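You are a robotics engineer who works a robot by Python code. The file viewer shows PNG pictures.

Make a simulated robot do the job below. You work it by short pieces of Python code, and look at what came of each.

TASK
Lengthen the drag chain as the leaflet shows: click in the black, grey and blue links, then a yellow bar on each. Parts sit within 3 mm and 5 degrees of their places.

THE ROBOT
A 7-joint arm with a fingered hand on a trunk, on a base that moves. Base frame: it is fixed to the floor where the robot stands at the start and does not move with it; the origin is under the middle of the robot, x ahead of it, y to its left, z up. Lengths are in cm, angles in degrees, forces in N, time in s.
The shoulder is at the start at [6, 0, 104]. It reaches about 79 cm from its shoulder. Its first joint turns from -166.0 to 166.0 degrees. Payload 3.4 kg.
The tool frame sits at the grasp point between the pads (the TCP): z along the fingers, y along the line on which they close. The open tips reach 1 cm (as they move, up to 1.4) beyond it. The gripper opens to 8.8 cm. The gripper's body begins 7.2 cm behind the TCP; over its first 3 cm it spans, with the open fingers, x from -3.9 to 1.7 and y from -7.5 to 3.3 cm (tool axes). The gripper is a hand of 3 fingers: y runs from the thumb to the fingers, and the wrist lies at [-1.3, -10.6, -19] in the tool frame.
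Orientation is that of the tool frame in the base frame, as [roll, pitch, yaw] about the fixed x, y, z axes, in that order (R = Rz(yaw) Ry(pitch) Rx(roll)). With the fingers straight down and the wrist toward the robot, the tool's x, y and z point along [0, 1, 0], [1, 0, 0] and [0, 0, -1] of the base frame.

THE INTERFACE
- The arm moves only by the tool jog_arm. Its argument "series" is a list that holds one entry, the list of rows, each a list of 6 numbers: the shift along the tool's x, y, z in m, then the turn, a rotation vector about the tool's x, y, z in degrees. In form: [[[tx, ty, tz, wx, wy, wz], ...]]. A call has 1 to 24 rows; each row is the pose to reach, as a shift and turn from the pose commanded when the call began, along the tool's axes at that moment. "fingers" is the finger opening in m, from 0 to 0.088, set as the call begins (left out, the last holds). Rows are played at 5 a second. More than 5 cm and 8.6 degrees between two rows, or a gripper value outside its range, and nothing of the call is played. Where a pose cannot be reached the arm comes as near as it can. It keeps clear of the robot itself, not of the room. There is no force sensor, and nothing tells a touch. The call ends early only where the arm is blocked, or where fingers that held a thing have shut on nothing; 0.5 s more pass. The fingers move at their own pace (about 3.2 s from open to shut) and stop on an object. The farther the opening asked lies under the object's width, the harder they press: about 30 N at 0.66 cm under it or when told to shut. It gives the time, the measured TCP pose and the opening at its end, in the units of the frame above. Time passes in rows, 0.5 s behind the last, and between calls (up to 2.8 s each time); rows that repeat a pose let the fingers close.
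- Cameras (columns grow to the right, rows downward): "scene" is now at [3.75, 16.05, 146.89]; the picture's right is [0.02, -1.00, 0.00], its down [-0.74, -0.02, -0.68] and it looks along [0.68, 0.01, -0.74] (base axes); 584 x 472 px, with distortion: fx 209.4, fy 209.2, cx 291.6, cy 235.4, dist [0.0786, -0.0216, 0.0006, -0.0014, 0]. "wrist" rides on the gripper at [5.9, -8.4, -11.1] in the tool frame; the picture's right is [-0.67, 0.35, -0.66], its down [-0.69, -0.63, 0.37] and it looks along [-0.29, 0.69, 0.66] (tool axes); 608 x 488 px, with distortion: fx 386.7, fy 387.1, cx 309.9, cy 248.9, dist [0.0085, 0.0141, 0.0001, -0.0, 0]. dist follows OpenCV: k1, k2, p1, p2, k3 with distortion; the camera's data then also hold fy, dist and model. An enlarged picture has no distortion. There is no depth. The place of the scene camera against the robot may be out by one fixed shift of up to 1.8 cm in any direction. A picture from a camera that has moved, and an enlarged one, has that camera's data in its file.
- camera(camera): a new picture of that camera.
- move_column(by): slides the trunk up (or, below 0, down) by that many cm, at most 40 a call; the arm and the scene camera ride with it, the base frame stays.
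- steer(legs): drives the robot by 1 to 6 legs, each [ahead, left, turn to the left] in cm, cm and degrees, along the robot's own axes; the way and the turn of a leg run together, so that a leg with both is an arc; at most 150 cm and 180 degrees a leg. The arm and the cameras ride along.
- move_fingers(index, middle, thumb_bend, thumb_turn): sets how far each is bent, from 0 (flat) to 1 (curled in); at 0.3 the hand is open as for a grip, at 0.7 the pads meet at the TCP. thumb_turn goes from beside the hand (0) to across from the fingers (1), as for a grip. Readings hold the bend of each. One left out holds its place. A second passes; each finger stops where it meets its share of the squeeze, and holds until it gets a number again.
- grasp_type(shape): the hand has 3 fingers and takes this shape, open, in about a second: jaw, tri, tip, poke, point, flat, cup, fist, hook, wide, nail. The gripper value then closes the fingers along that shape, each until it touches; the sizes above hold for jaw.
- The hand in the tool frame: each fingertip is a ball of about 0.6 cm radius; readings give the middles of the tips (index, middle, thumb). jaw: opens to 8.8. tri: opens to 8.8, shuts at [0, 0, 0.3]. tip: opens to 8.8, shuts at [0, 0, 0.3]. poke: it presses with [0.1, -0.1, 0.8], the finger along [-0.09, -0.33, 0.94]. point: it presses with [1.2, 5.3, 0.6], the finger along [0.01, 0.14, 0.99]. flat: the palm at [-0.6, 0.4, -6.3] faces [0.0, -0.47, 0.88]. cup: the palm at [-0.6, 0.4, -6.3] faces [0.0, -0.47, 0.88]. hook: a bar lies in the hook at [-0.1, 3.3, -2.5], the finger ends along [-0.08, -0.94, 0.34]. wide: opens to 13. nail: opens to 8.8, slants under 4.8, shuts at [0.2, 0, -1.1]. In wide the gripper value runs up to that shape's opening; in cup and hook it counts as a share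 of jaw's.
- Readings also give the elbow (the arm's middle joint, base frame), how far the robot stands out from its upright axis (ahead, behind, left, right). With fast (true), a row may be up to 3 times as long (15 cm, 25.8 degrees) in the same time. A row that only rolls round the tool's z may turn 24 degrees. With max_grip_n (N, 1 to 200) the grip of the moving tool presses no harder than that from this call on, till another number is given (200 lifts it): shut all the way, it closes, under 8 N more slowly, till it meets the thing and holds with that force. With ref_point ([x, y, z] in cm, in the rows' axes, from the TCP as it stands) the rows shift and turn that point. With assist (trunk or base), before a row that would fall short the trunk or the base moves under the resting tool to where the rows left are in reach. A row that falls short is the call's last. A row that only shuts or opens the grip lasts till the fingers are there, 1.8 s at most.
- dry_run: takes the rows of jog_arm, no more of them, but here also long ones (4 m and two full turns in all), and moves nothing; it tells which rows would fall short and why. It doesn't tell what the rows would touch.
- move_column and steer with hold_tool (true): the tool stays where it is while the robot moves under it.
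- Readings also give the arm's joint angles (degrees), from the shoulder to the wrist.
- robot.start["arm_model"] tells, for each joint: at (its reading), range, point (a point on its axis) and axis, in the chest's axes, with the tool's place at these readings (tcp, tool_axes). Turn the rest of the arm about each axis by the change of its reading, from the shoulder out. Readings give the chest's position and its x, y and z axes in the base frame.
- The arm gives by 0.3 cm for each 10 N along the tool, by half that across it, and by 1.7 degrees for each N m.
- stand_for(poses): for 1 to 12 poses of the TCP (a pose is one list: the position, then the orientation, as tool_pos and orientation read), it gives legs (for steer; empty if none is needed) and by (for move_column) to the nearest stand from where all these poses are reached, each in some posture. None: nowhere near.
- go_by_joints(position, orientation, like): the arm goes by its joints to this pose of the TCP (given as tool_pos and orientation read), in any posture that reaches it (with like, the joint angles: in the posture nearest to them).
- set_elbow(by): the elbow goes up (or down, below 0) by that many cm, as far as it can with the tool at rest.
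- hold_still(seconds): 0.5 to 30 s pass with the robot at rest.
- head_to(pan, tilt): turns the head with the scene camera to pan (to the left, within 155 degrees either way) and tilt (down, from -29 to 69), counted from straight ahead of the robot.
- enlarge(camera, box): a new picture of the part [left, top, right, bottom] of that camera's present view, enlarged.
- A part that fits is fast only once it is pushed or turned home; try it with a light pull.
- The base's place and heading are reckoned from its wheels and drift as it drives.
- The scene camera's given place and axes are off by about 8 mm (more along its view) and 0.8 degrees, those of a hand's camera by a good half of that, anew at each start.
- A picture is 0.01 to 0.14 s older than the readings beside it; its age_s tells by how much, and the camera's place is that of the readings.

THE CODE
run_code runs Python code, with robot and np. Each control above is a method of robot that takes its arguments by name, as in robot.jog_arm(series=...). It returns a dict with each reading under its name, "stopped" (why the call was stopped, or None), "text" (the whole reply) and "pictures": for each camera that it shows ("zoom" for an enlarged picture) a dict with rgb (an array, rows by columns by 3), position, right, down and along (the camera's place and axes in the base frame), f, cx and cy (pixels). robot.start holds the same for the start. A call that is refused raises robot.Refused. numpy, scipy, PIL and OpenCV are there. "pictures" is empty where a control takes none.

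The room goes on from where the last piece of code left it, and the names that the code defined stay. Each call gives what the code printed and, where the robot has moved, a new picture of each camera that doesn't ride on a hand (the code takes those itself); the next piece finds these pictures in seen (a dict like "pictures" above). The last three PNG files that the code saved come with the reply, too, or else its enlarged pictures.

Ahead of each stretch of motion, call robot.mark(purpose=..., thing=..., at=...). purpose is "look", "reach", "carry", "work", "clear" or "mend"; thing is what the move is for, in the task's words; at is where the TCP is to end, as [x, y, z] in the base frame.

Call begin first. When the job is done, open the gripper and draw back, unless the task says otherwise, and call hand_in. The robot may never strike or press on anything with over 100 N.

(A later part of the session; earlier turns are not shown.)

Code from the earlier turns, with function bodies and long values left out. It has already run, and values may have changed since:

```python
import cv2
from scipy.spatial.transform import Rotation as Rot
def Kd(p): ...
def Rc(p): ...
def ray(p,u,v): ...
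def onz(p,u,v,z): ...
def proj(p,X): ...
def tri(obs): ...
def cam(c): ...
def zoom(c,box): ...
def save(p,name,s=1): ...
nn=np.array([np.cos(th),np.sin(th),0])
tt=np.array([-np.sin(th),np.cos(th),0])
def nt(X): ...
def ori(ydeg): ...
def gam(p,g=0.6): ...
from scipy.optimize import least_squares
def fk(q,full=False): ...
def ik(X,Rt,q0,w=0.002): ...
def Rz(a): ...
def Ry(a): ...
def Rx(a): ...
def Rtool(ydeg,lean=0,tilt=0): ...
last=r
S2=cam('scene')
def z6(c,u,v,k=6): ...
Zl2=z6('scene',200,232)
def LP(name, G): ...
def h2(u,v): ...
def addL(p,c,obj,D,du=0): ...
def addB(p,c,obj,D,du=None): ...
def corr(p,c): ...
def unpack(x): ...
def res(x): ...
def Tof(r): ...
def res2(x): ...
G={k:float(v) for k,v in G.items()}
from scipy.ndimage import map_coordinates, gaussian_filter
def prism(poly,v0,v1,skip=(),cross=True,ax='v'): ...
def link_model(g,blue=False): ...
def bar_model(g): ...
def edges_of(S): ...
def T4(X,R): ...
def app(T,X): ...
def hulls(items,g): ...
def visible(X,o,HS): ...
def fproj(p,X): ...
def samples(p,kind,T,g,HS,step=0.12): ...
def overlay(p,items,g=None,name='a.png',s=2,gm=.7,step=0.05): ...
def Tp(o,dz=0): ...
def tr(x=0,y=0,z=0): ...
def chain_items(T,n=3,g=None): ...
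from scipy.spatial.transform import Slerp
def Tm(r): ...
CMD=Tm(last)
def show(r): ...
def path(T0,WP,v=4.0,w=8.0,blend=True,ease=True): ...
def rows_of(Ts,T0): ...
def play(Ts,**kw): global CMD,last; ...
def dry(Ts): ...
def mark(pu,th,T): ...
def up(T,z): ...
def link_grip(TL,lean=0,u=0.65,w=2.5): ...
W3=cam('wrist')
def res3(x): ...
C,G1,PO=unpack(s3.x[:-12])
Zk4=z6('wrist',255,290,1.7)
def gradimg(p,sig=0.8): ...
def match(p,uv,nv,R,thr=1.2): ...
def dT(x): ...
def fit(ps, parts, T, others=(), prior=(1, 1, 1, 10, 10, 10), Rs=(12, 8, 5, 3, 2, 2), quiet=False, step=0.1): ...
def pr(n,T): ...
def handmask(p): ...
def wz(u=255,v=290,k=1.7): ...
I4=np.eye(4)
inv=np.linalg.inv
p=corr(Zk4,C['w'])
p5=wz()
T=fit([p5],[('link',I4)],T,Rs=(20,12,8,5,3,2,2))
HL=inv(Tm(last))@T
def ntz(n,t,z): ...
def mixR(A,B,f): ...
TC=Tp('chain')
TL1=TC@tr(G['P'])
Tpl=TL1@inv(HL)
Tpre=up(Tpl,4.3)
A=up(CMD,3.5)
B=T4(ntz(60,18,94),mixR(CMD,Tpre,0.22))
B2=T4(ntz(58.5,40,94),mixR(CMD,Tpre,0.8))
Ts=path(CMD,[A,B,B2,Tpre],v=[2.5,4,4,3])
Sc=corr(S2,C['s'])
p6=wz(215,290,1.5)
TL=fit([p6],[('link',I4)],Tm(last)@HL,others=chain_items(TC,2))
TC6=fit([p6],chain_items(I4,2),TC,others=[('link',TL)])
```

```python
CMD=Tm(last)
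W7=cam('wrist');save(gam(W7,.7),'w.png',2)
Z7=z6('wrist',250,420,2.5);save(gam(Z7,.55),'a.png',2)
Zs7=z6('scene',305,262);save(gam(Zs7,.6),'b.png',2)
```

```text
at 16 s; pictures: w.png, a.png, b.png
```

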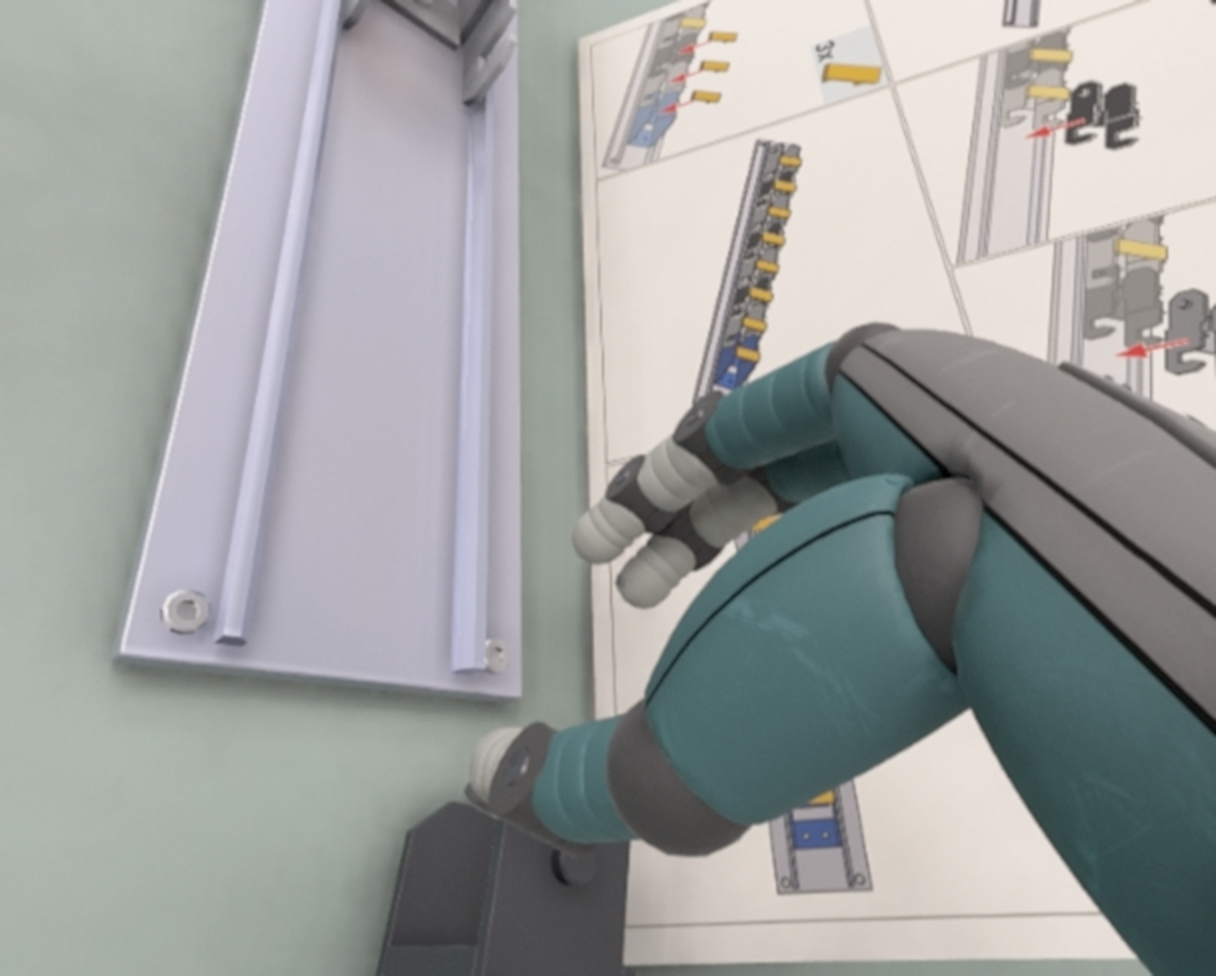

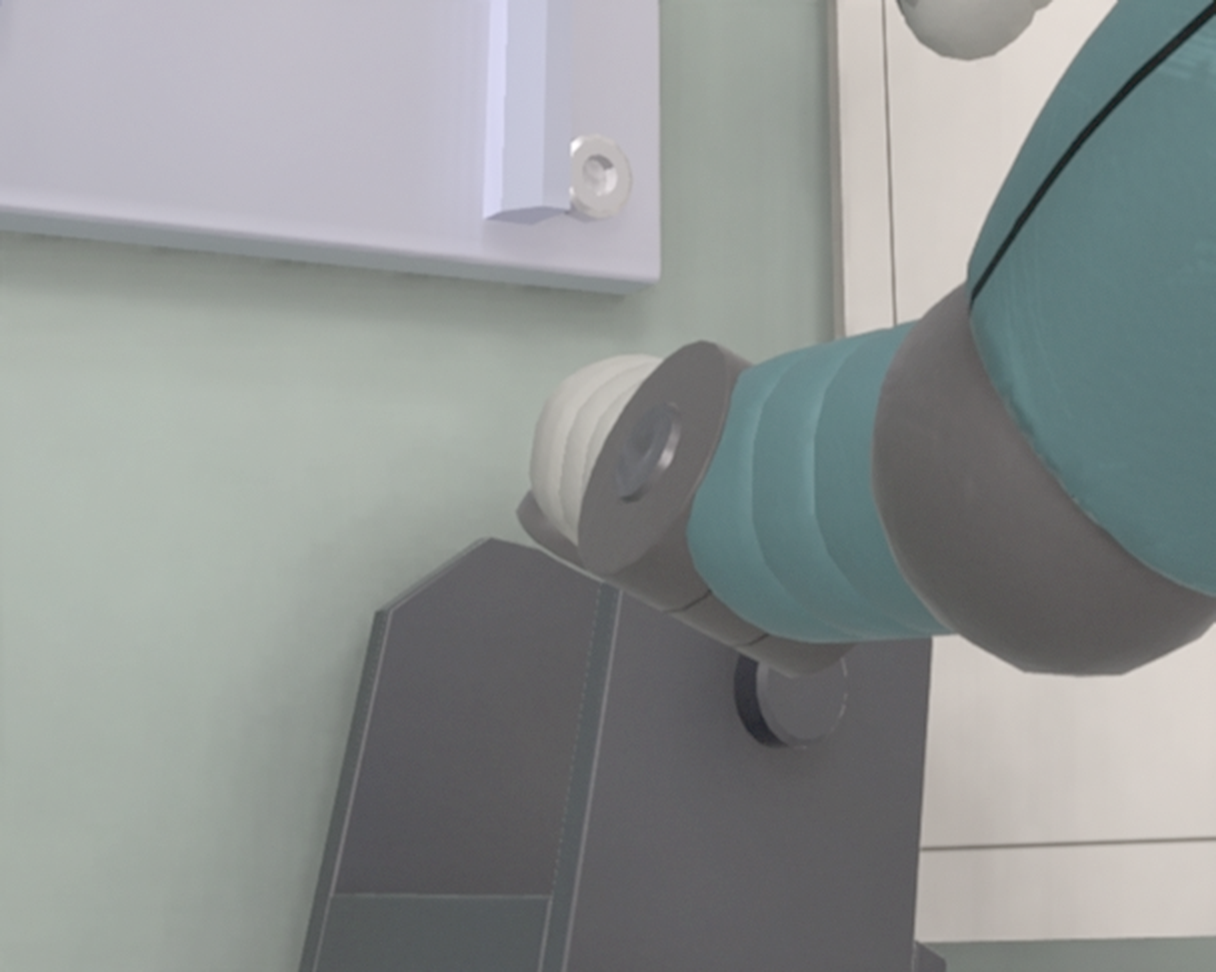

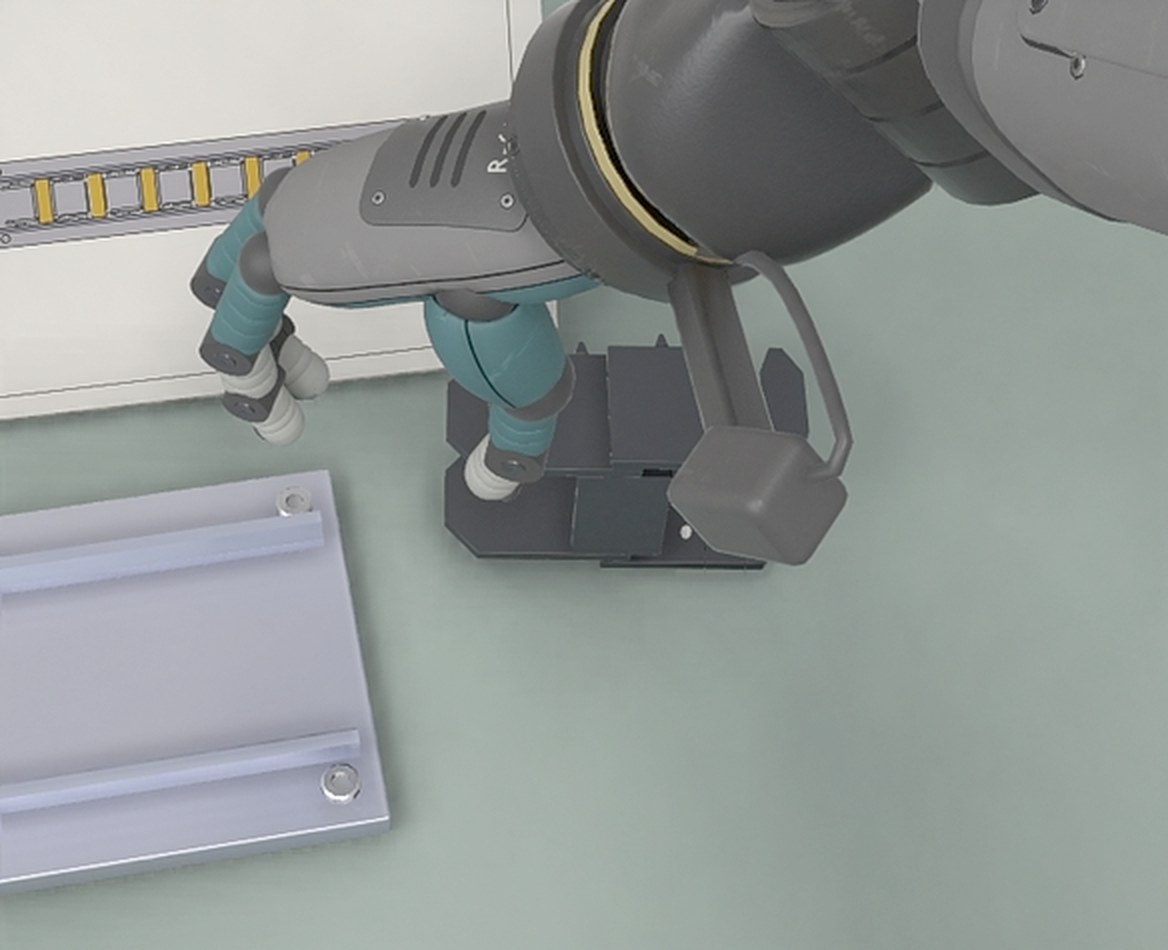

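```python
S7=cam('scene')
d=np.abs(S7['rgb'].astype(int)-S2['rgb']).max(2)
save(np.clip(d[140:340,40:400]*4,0,255).astype(np.uint8),'c.png',3)
Wc7=corr(W7,C['w']);Zs7c=corr(Zs7,C['s']);Z7c=corr(Z7,C['w']);Z7c['mask']=handmask(Z7c)
print('corner',nt(onz(corr(W3,C['w']),*h2(503,570),85.5)),nt(onz(Wc7,*h2(580,38),85.5)))
X,e=tri([(Wc7,*h2(892,88)),(corr(Zl2,C['s']),*h2(553,359))]);print('leaflet point',nt(X),e)
Pa=onz(Zs7c,*h2(601,567),85.3);Pb=onz(Zs7c,*h2(762,570),85.3);print(nt(Pa),nt(Pb))
u=(Pb-Pa)/np.linalg.norm(Pb-Pa);v=np.array([0,0,-1.]);R=np.c_[u,v,np.cross(u,v)]
T0=T4(Pa-R@[G['uo'],G['vo1'],0],R)
Tf=fit([Zs7c],[('link',I4)],T0,prior=(1,.03,1,.3,10,.3));Tf=fit([Zs7c,Z7c],[('link',I4)],Tf,prior=(1,.1,1,1,10,1),Rs=(25,15,8,5,3));pr('fallen',Tf);print(nt(Tf[:3,3]),np.degrees(np.arctan2(*nt(Tf[:3,0])[1::-1])))
overlay(Zs7c,[('link',Tf)],name='a.png')
im=cv2.resize(gam(W7),None,fx=2,fy=2)
for X in app(Tm(last),np.array(last['fingertips'])):
    u=proj(Wc7,X)[0];cv2.circle(im,tuple(np.round(u*2+.5).astype(int)),int(2*.6*387/((X-Wc7['position'])@Wc7['along'])),(255,0,0),1)
im2=cv2.resize(gam(p5),None,fx=2,fy=2)
for X in app(p5['tool'],np.array([[0.5, 2.98, 0.34], [-1.05, 3.07, 0.35], [0.06, -3.06, 0.24]])):
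    u=proj(p5,X)[0];cv2.circle(im2,tuple(np.round(u*2+.5).astype(int)),int(2*.6*p5['f']/((X-p5['position'])@p5['along'])),(255,0,0),1)
save(np.hstack([im[300:972,400:900],im2[300:972,450:1000]]),'b.png',1.3)
```

```text
corner [66.88 20.75 85.5 ] [67.74 63.08 85.5 ]
leaflet point [74.47 51.54 97.54] [0.01, 0.01]
[60.05 20.69 85.3 ] [59.26 16.41 85.3 ]
fit d [-0.05 -0.   -0.02  0.16 -0.39 -0.15] n 830 / 1154 med 0.39 sd [0.01 0.03 0.02 0.18 0.21 0.18]
fit d [ 0.07 -0.01 -0.16 -0.1   1.18 -2.  ] n 1110 / 1466 med 0.83 sd [0.01 0.04 0.02 0.14 0.25 0.27]
fallen [63.13 -2.   88.  ] [ -89.92   -2.15 -121.83]
[59.8  20.34 88.  ] -101.23148780908804
at 16 s; pictures: c.png, a.png, b.png
```

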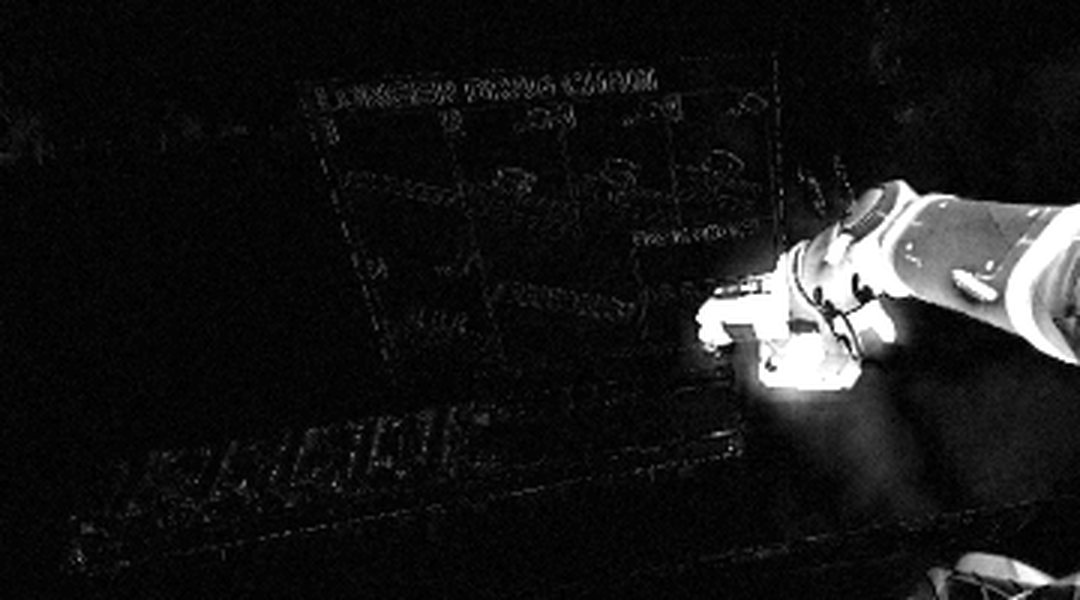

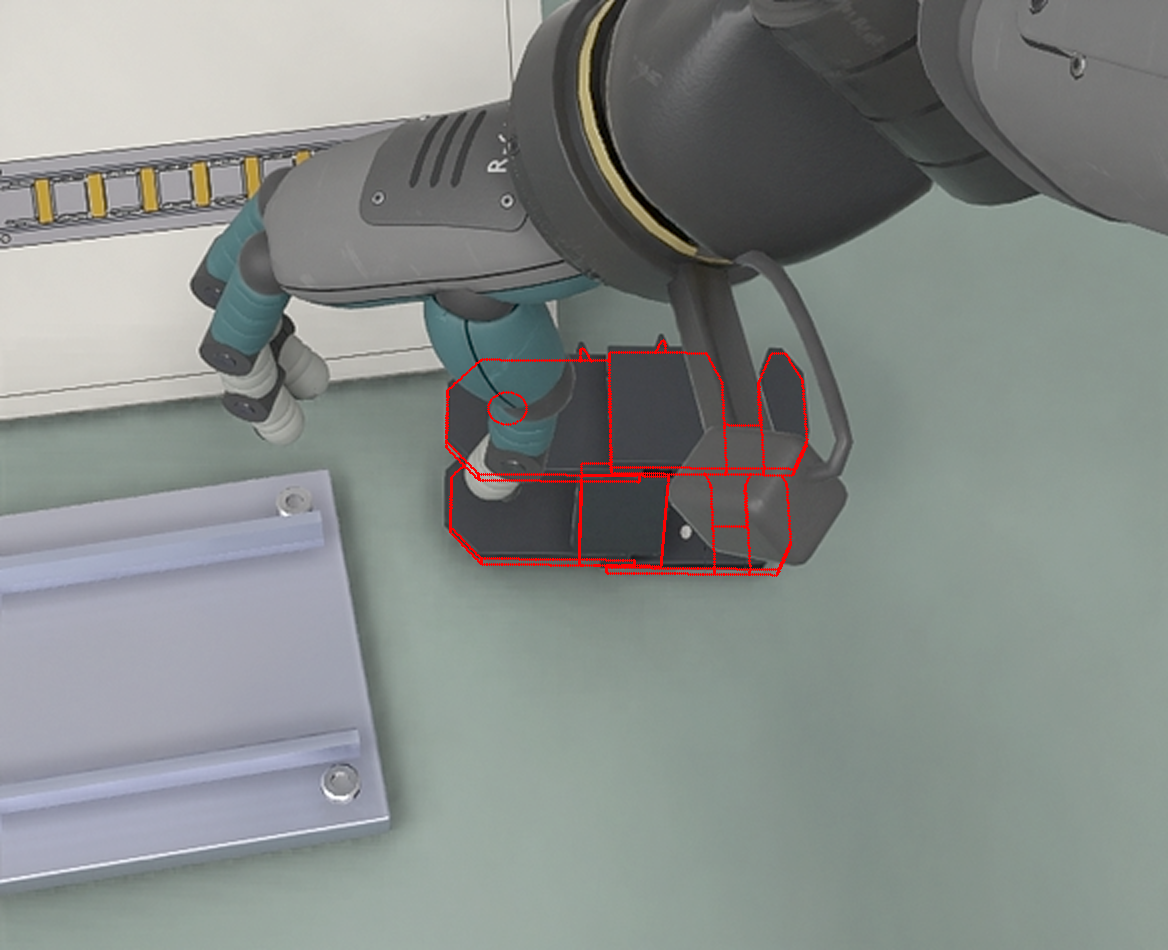

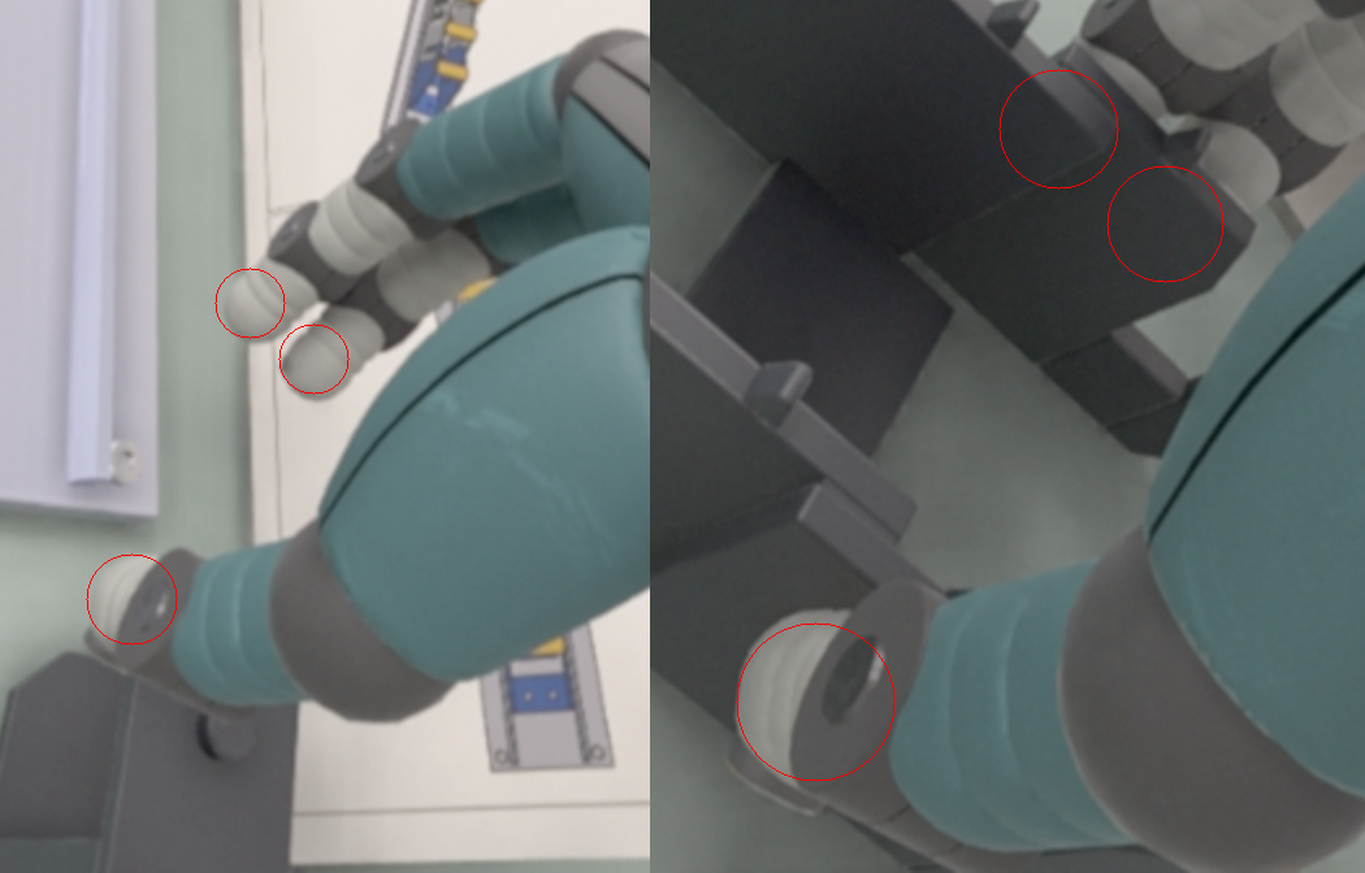

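```python
robot.mark(purpose='mend',thing='black link',at=[round(float(a),1) for a in CMD[:3,3]-11*nn])
r=robot.steer(legs=[[-11,0,0]]);last=r;CMD=Tm(r);show(r);print(r['robot x, y, heading'])
yawf=-121.3
Tf=T4([63.2,-1.95,G['zt']+G['vo1']],Rz(yawf)@Rx(-90))
PIV=T4(app(Tf,np.array([0,G['vo1'],0])),Rz(yawf))   # x along link, y away from robot, z up
def tipT(y,z,u=0.65): return PIV@T4([u,y-4.25,z+0.34],Rtool(90))
Ts=path(CMD,[tipT(4.9,8.0)]);dry(Ts)
mark('mend','black link',tipT(4.9,5.05))
r=play(Ts,fingers=0.072,max_grip_n=8)
p8=wz(255,290,1.5)
Tf2=fit([p8],[('link',I4)],Tf,prior=(1,.2,1,1,10,1),Rs=(25,15,8,5,3,2));pr('fallen',Tf2)
overlay(p8,[('link',Tf2)],gm=.55)
```

```text
t 17.1 pos [54.84, 7.67, 93.98] ori [179.7, 0.0, 128.6] gap 3.88 stopped None 
 q [-38.2, -12.3, -36.1, 139.9, 42.5, 36.7, -89.7] tips [[0.53, 2.6, 0.41], [-0.92, 2.52, 0.23], [0.01, -2.75, 0.31]] elbow [22.05, 5.81, 130.1]
[18.55, 10.94, -20.9]
10 every row is in reach
fingertips at the last pose, as now bent (base frame): [[65.9, -3.8, 93.2], [65.1, -4.9, 93.3], [61.1, -1.4, 93.3]]
t 19.6 pos [63.57, -3.04, 93.62] ori [-179.8, 0.1, 58.6] gap 7.35 stopped None 
 q [-12.1, 2.7, -5.1, 126.9, -34.8, 18.0, 47.7] tips [[0.55, 4.02, 0.42], [-0.87, 4.19, 0.28], [-0.06, -4.24, 0.34]] elbow [28.26, 7.7, 129.86]
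 err base [ 0.15 -0.2  -0.01] rot(tool) [ 0.2 -0.1  0.1]
fit d [ 0.17  0.06 -0.08 -0.51 -0.21 -0.16] n 832 / 1030 med 0.29 sd [0.01 0.02 0.01 0.11 0.13 0.14]
fallen [63.05 -2.05 87.91] [ -90.51   -0.16 -121.09]
at 20 s; pictures: scene, a.png
```

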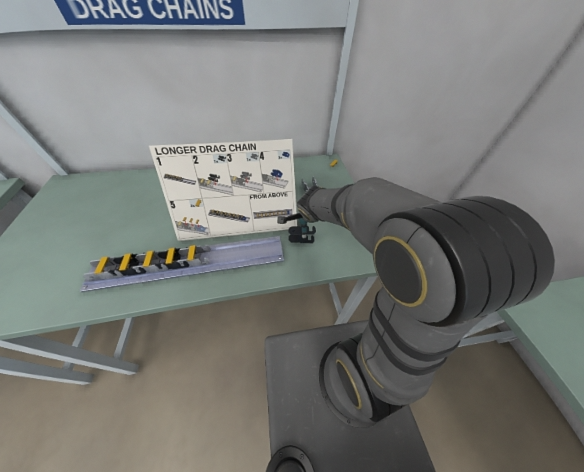

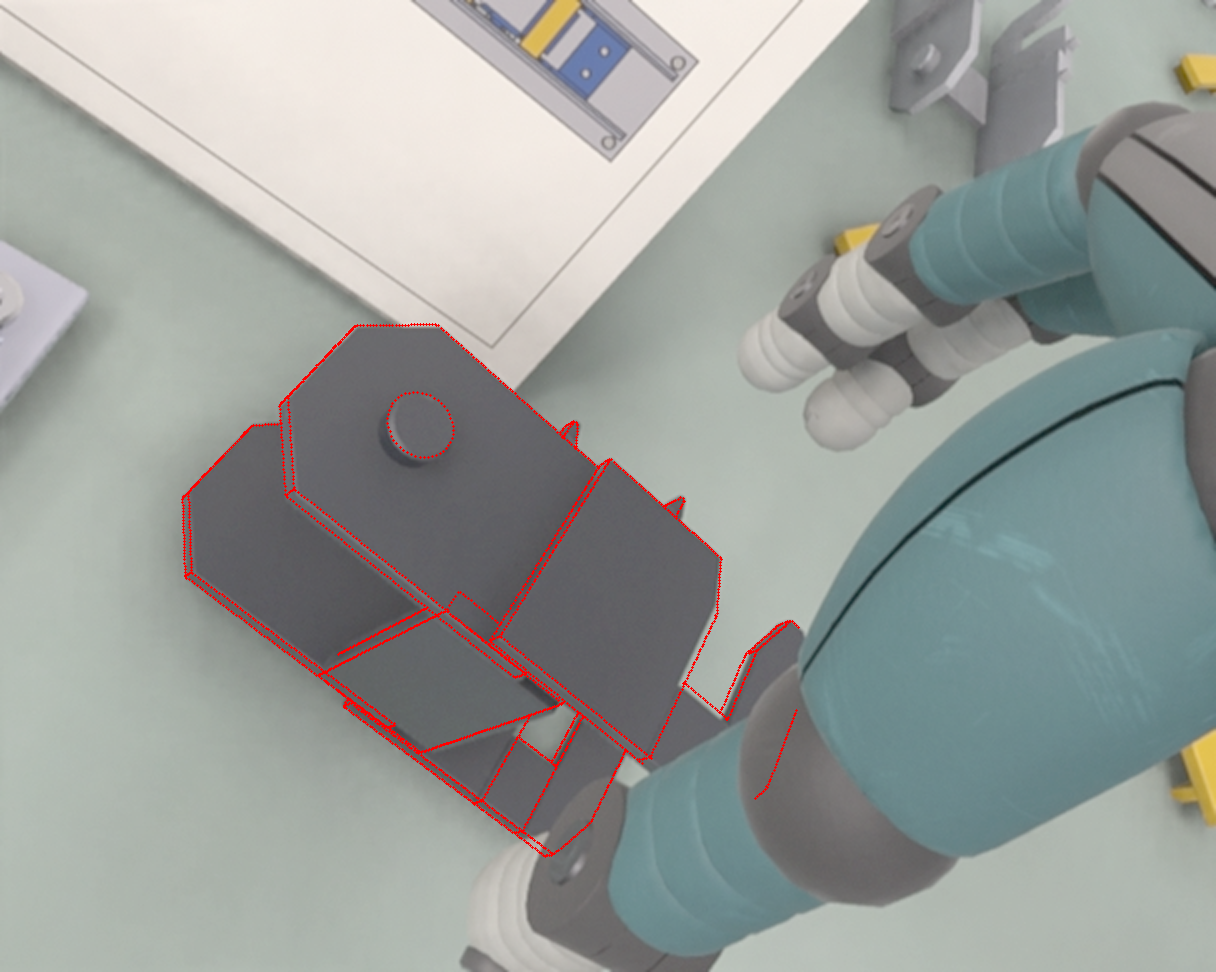

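```python
G['s']=0.53
PIV=T4([63.05,-2.05,85.25],Rz(-121.1))
def tipT(y,z,u=0.45): return PIV@T4([u,y-4.1,z+0.35],Rtool(90))
Ts=[tipT(4.9,6.8),tipT(4.9,5.5),tipT(4.6,5.05),tipT(4.1,5.08)]
for a in (7,14,21,28,35,42,48):
    v=Rx(a)@[0,4.1,5.08];Ts.append(tipT(v[1],v[2]))
mark('mend','black link',Ts[-1])
r=play(Ts)
p9=wz(215,290,1.4)
Te=PIV@tr(0,-G['vo1'],0)
overlay(p9,[('link',Te)],gm=.55)
```

```text
t 22.1 pos [58.5, 0.19, 92.14] ori [-179.9, 0.1, 58.7] gap 7.36 stopped None 
 q [-16.7, -6.6, -5.3, 140.6, -51.3, 17.3, 67.4] tips [[0.55, 4.02, 0.42], [-0.87, 4.19, 0.28], [-0.06, -4.24, 0.34]] elbow [24.07, 8.54, 130.32]
 err base [ 0.08 -0.03  0.09] rot(tool) [ 0.1 -0.1  0.2]
at 22 s; pictures: scene, a.png
```

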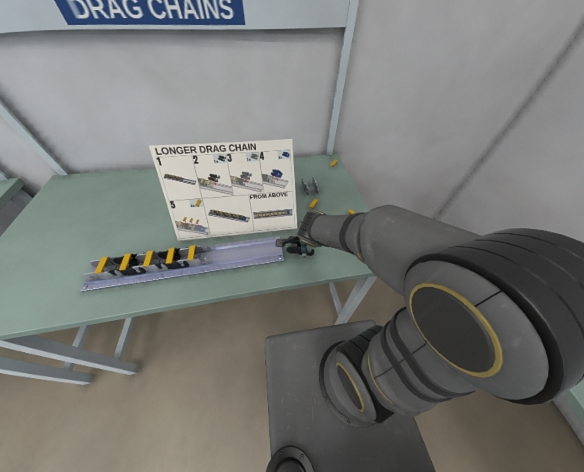

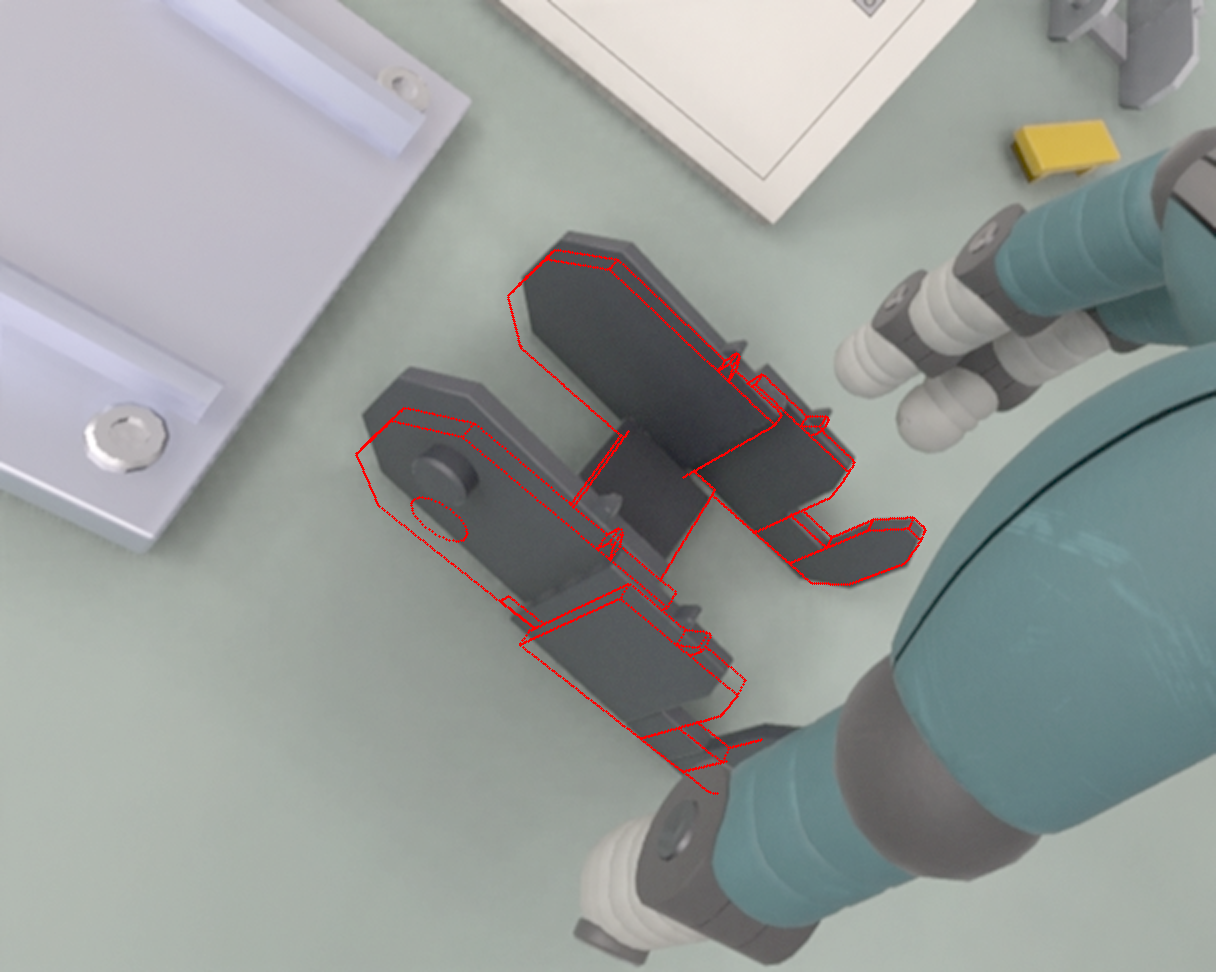

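```python
T0=Te@tr(4.2,2.6)@T4([0,0,0],Rz(-3.5))@tr(-4.2,-2.6)
TB=fit([p9],[('link',I4)],T0,prior=(1,1,.2,1,1,10),Rs=(15,10,8,5,3,2));pr('black',TB)
def level(T,z=None):
    X=T[:3,3].copy()
    if z is not None: X[2]=z
    return T4(X,Rz(np.degrees(np.arctan2(T[1,0],T[0,0]))))
Tg=link_grip(level(TB),u=0.55,w=2.5)
mark('mend','black link',Tg)
r=play(path(CMD,[up(Tg,3.2),Tg],v=1.8))
r=play([CMD],fingers=0.0,max_grip_n=8)
p10=wz();T=fit([p10],[('link',I4)],TB,Rs=(20,12,8,5,3,2,2));pr('after',T);HL=inv(Tm(last))@T;pr('in hand',HL)
overlay(p10,[('link',T)],gm=.55)
```

```text
fit d [-0.06 -0.1   0.07 -0.93 -0.21 -0.8 ] n 1010 / 1110 med 0.38 sd [0.01 0.01 0.02 0.13 0.2  0.1 ]
black [61.01 -0.57 85.32] [  -0.93   -0.22 -125.4 ]
t 23.6 pos [60.58, -0.99, 87.74] ori [-179.9, 0.1, 54.8] gap 7.36 stopped None 
 q [-16.5, 6.3, -5.5, 136.7, -78.0, 14.8, 98.6] tips [[0.55, 4.02, 0.42], [-0.87, 4.19, 0.28], [-0.06, -4.24, 0.34]] elbow [30.1, 8.04, 129.37]
 err base [-0.11  0.03 -0.08] rot(tool) [ 0.1 -0.1 -0.2]
t 25.8 pos [60.57, -1.01, 87.74] ori [-179.9, 0.1, 54.8] gap 4.89 stopped None 
 q [-16.5, 6.3, -5.6, 136.7, -78.1, 14.8, 98.6] tips [[0.5, 2.9, 0.34], [-0.9, 2.9, 0.29], [-0.07, -3.33, 0.27]] elbow [30.1, 8.04, 129.37]
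 err base [-0.12  0.01 -0.08] rot(tool) [ 0.1 -0.1 -0.2]
fit d [-0.22 -0.64  0.55 -2.74 -0.06 -2.79] n 452 / 816 med 0.26 sd [0.01 0.01 0.01 0.09 0.19 0.11]
after [60.63 -0.02 85.88] [  -3.66   -0.4  -128.19]
in hand [ 0.84 -0.52  1.86] [ 176.44    0.29 -177.01]
at 26 s; pictures: scene, a.png
```

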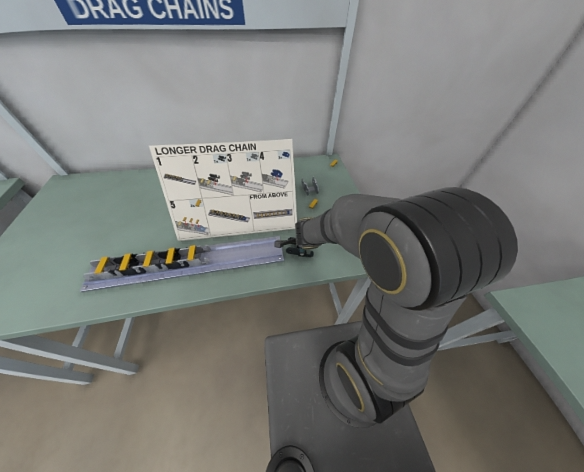

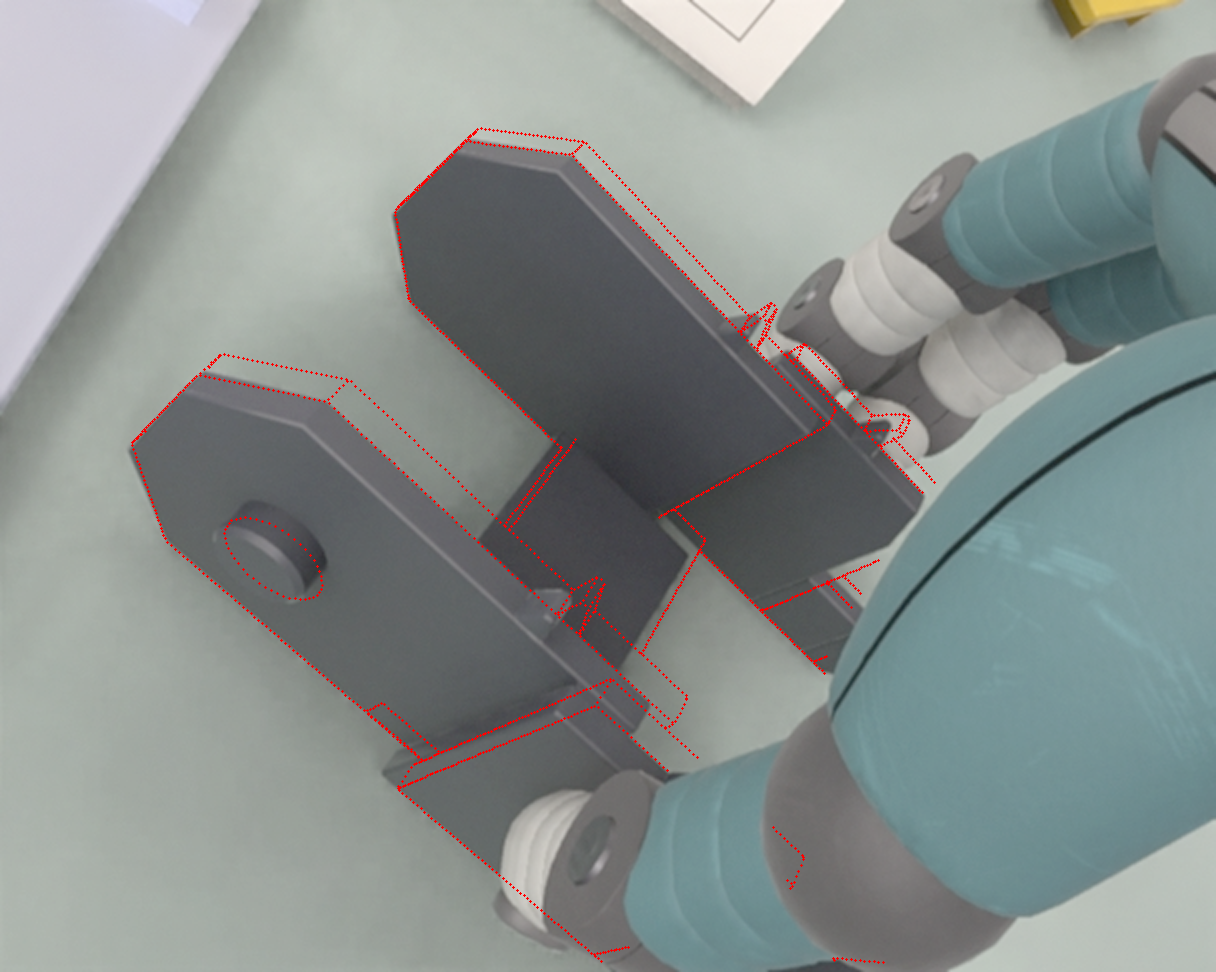

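```python
import time
def score(ps,parts,T,others=()):
    HS=hulls([(k,T@A) for k,A in parts]+list(others),G);a=n=0
    for p in ps:
        for k,A in parts:
            ii,ff,uv,nv,Xl=samples(p,k,T@A,G,HS,.1)
            if len(uv)==0: continue
            d,ok,b=match(p,uv,nv,2);a+=(ok*np.clip(b/6,.3,1)*np.exp(-.5*d**2)).sum();n+=len(uv)
    return a/max(n,1)
def mfit(ps,parts,T,others=(),prior=(1,1,1,10,10,10),jit=(.2,.2,.1,1,1,2),N=6,Rs=(16,10,6,3,2)):
    rng=np.random.default_rng(0);best=[]
    for i in range(N):
        T0=T@dT(rng.normal(size=6)*jit*(i>0))
        try: T1=fit(ps,parts,T0,others,prior,Rs,quiet=True,step=.2)
        except Exception as e: continue
        best.append((score(ps,parts,T1,others),T1))
    best.sort(key=lambda b:-b[0]);print('scores',[round(float(b[0]),2) for b in best])
    return fit(ps,parts,best[0][1],others,prior,(3,2,2))
t0=time.time()
T=mfit([p10],[('link',I4)],level(TB)); pr('after',T); HL=inv(Tm(last))@T; pr('in hand',HL); print(time.time()-t0)
overlay(p10,[('link',T)],gm=.55)
```

```text
scores [0.59, 0.59, 0.58, 0.37, 0.35, 0.34]
fit d [ 0.01 -0.01  0.01 -0.01 -0.33 -0.21] n 722 / 831 med 0.38 sd [0.01 0.01 0.01 0.07 0.16 0.09]
after [60.84 -0.19 85.39] [  -0.41   -0.48 -128.35]
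in hand [ 0.83 -0.25  2.35] [ 179.69    0.37 -176.85]
0.7451088428497314
at 26 s; pictures: a.png
```

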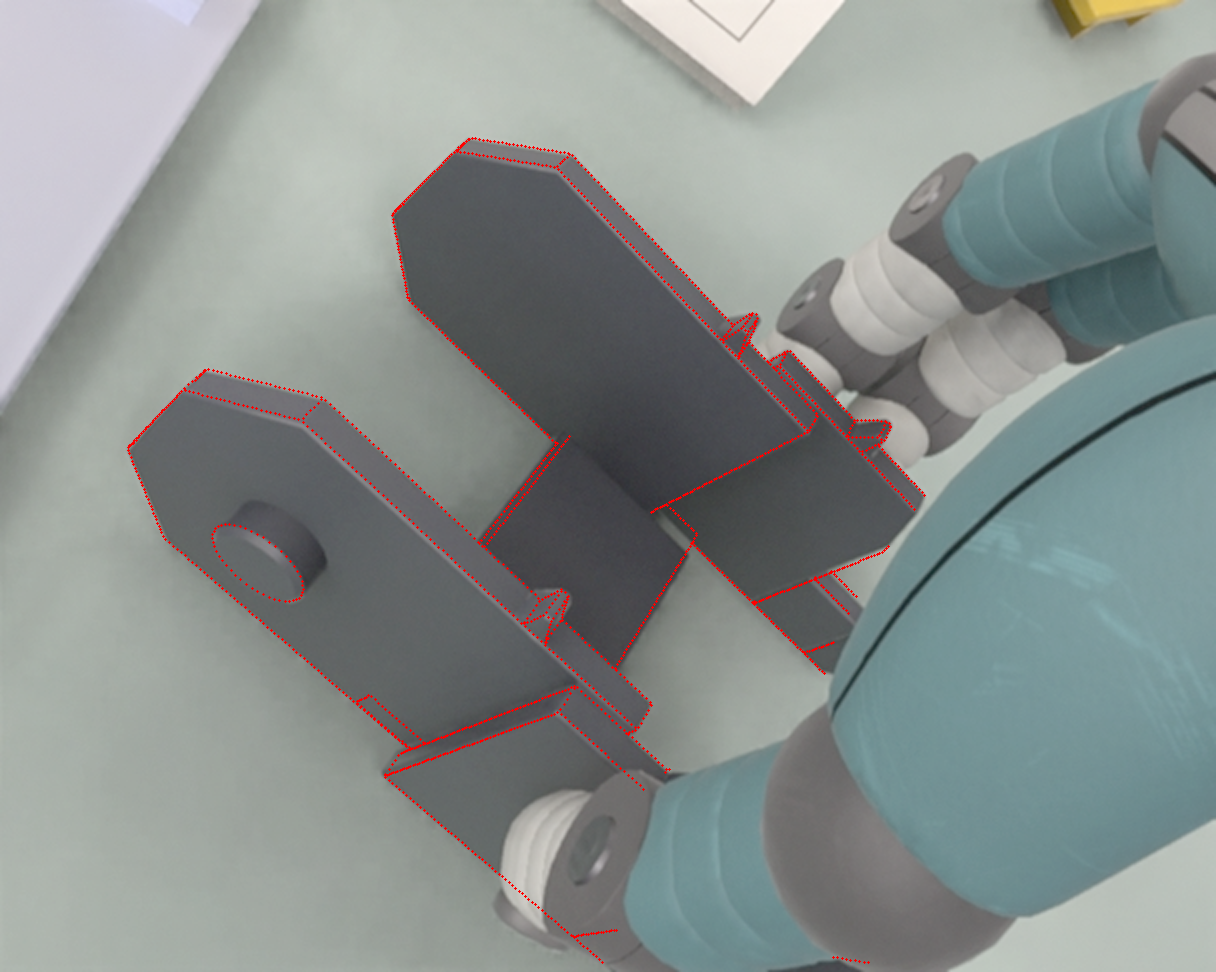

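```python
TL1=TC@tr(G['P']);Tpl=TL1@inv(HL)
A=up(CMD,2.2);B=TL1@tr(8,0,2.2)@inv(HL)
Ts=path(CMD,[A,B],v=[1.5,3.5]);
mark('carry','black link',Tpl)
r=play(Ts)
p11=wz();T=mfit([p11],[('link',I4)],Tm(last)@HL);HL=inv(Tm(last))@T;pr('in hand',HL)
overlay(p11,[('link',T)],gm=.55)
p12=wz(130,110,2.2)
TC12=mfit([p12],chain_items(I4,2),TC,others=[('link',T)]);pr('chain',TC12);pr('prev',TC)
overlay(p12,[('link',T)]+chain_items(TC12,2),gm=.7,name='b.png',step=.08)
```

```text
t 28.1 pos [69.34, 17.32, 90.67] ori [179.7, -0.5, 72.6] gap 4.89 stopped None 
 q [-28.8, 17.2, 9.5, 115.1, -57.3, 26.3, 81.5] tips [[0.5, 2.9, 0.34], [-0.9, 2.9, 0.29], [0.02, -3.31, 0.23]] elbow [34.83, 10.67, 128.08]
 err base [-0.05 -0.06  0.06] rot(tool) [0.03 0.14 0.34]
scores [0.57, 0.57, 0.57, 0.57, 0.57, 0.35]
fit d [-0.   -0.    0.    0.02  0.    0.01] n 745 / 867 med 0.42 sd [0.01 0.01 0.01 0.09 0.15 0.08]
in hand [ 0.92 -0.18  2.53] [-179.8     0.31 -177.38]
scores [0.51, 0.41, 0.3, 0.29, 0.28, 0.25]
fit d [ 0.01 -0.03  0.04  0.17  0.21  0.05] n 248 / 302 med 0.45 sd [0.02 0.03 0.04 0.26 0.31 0.32]
chain [73.65 31.32 86.4 ] [   0.42    1.39 -109.35]
prev [74.25 31.42 86.07] [   0.      0.   -110.22]
at 28 s; pictures: scene, a.png, b.png
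```

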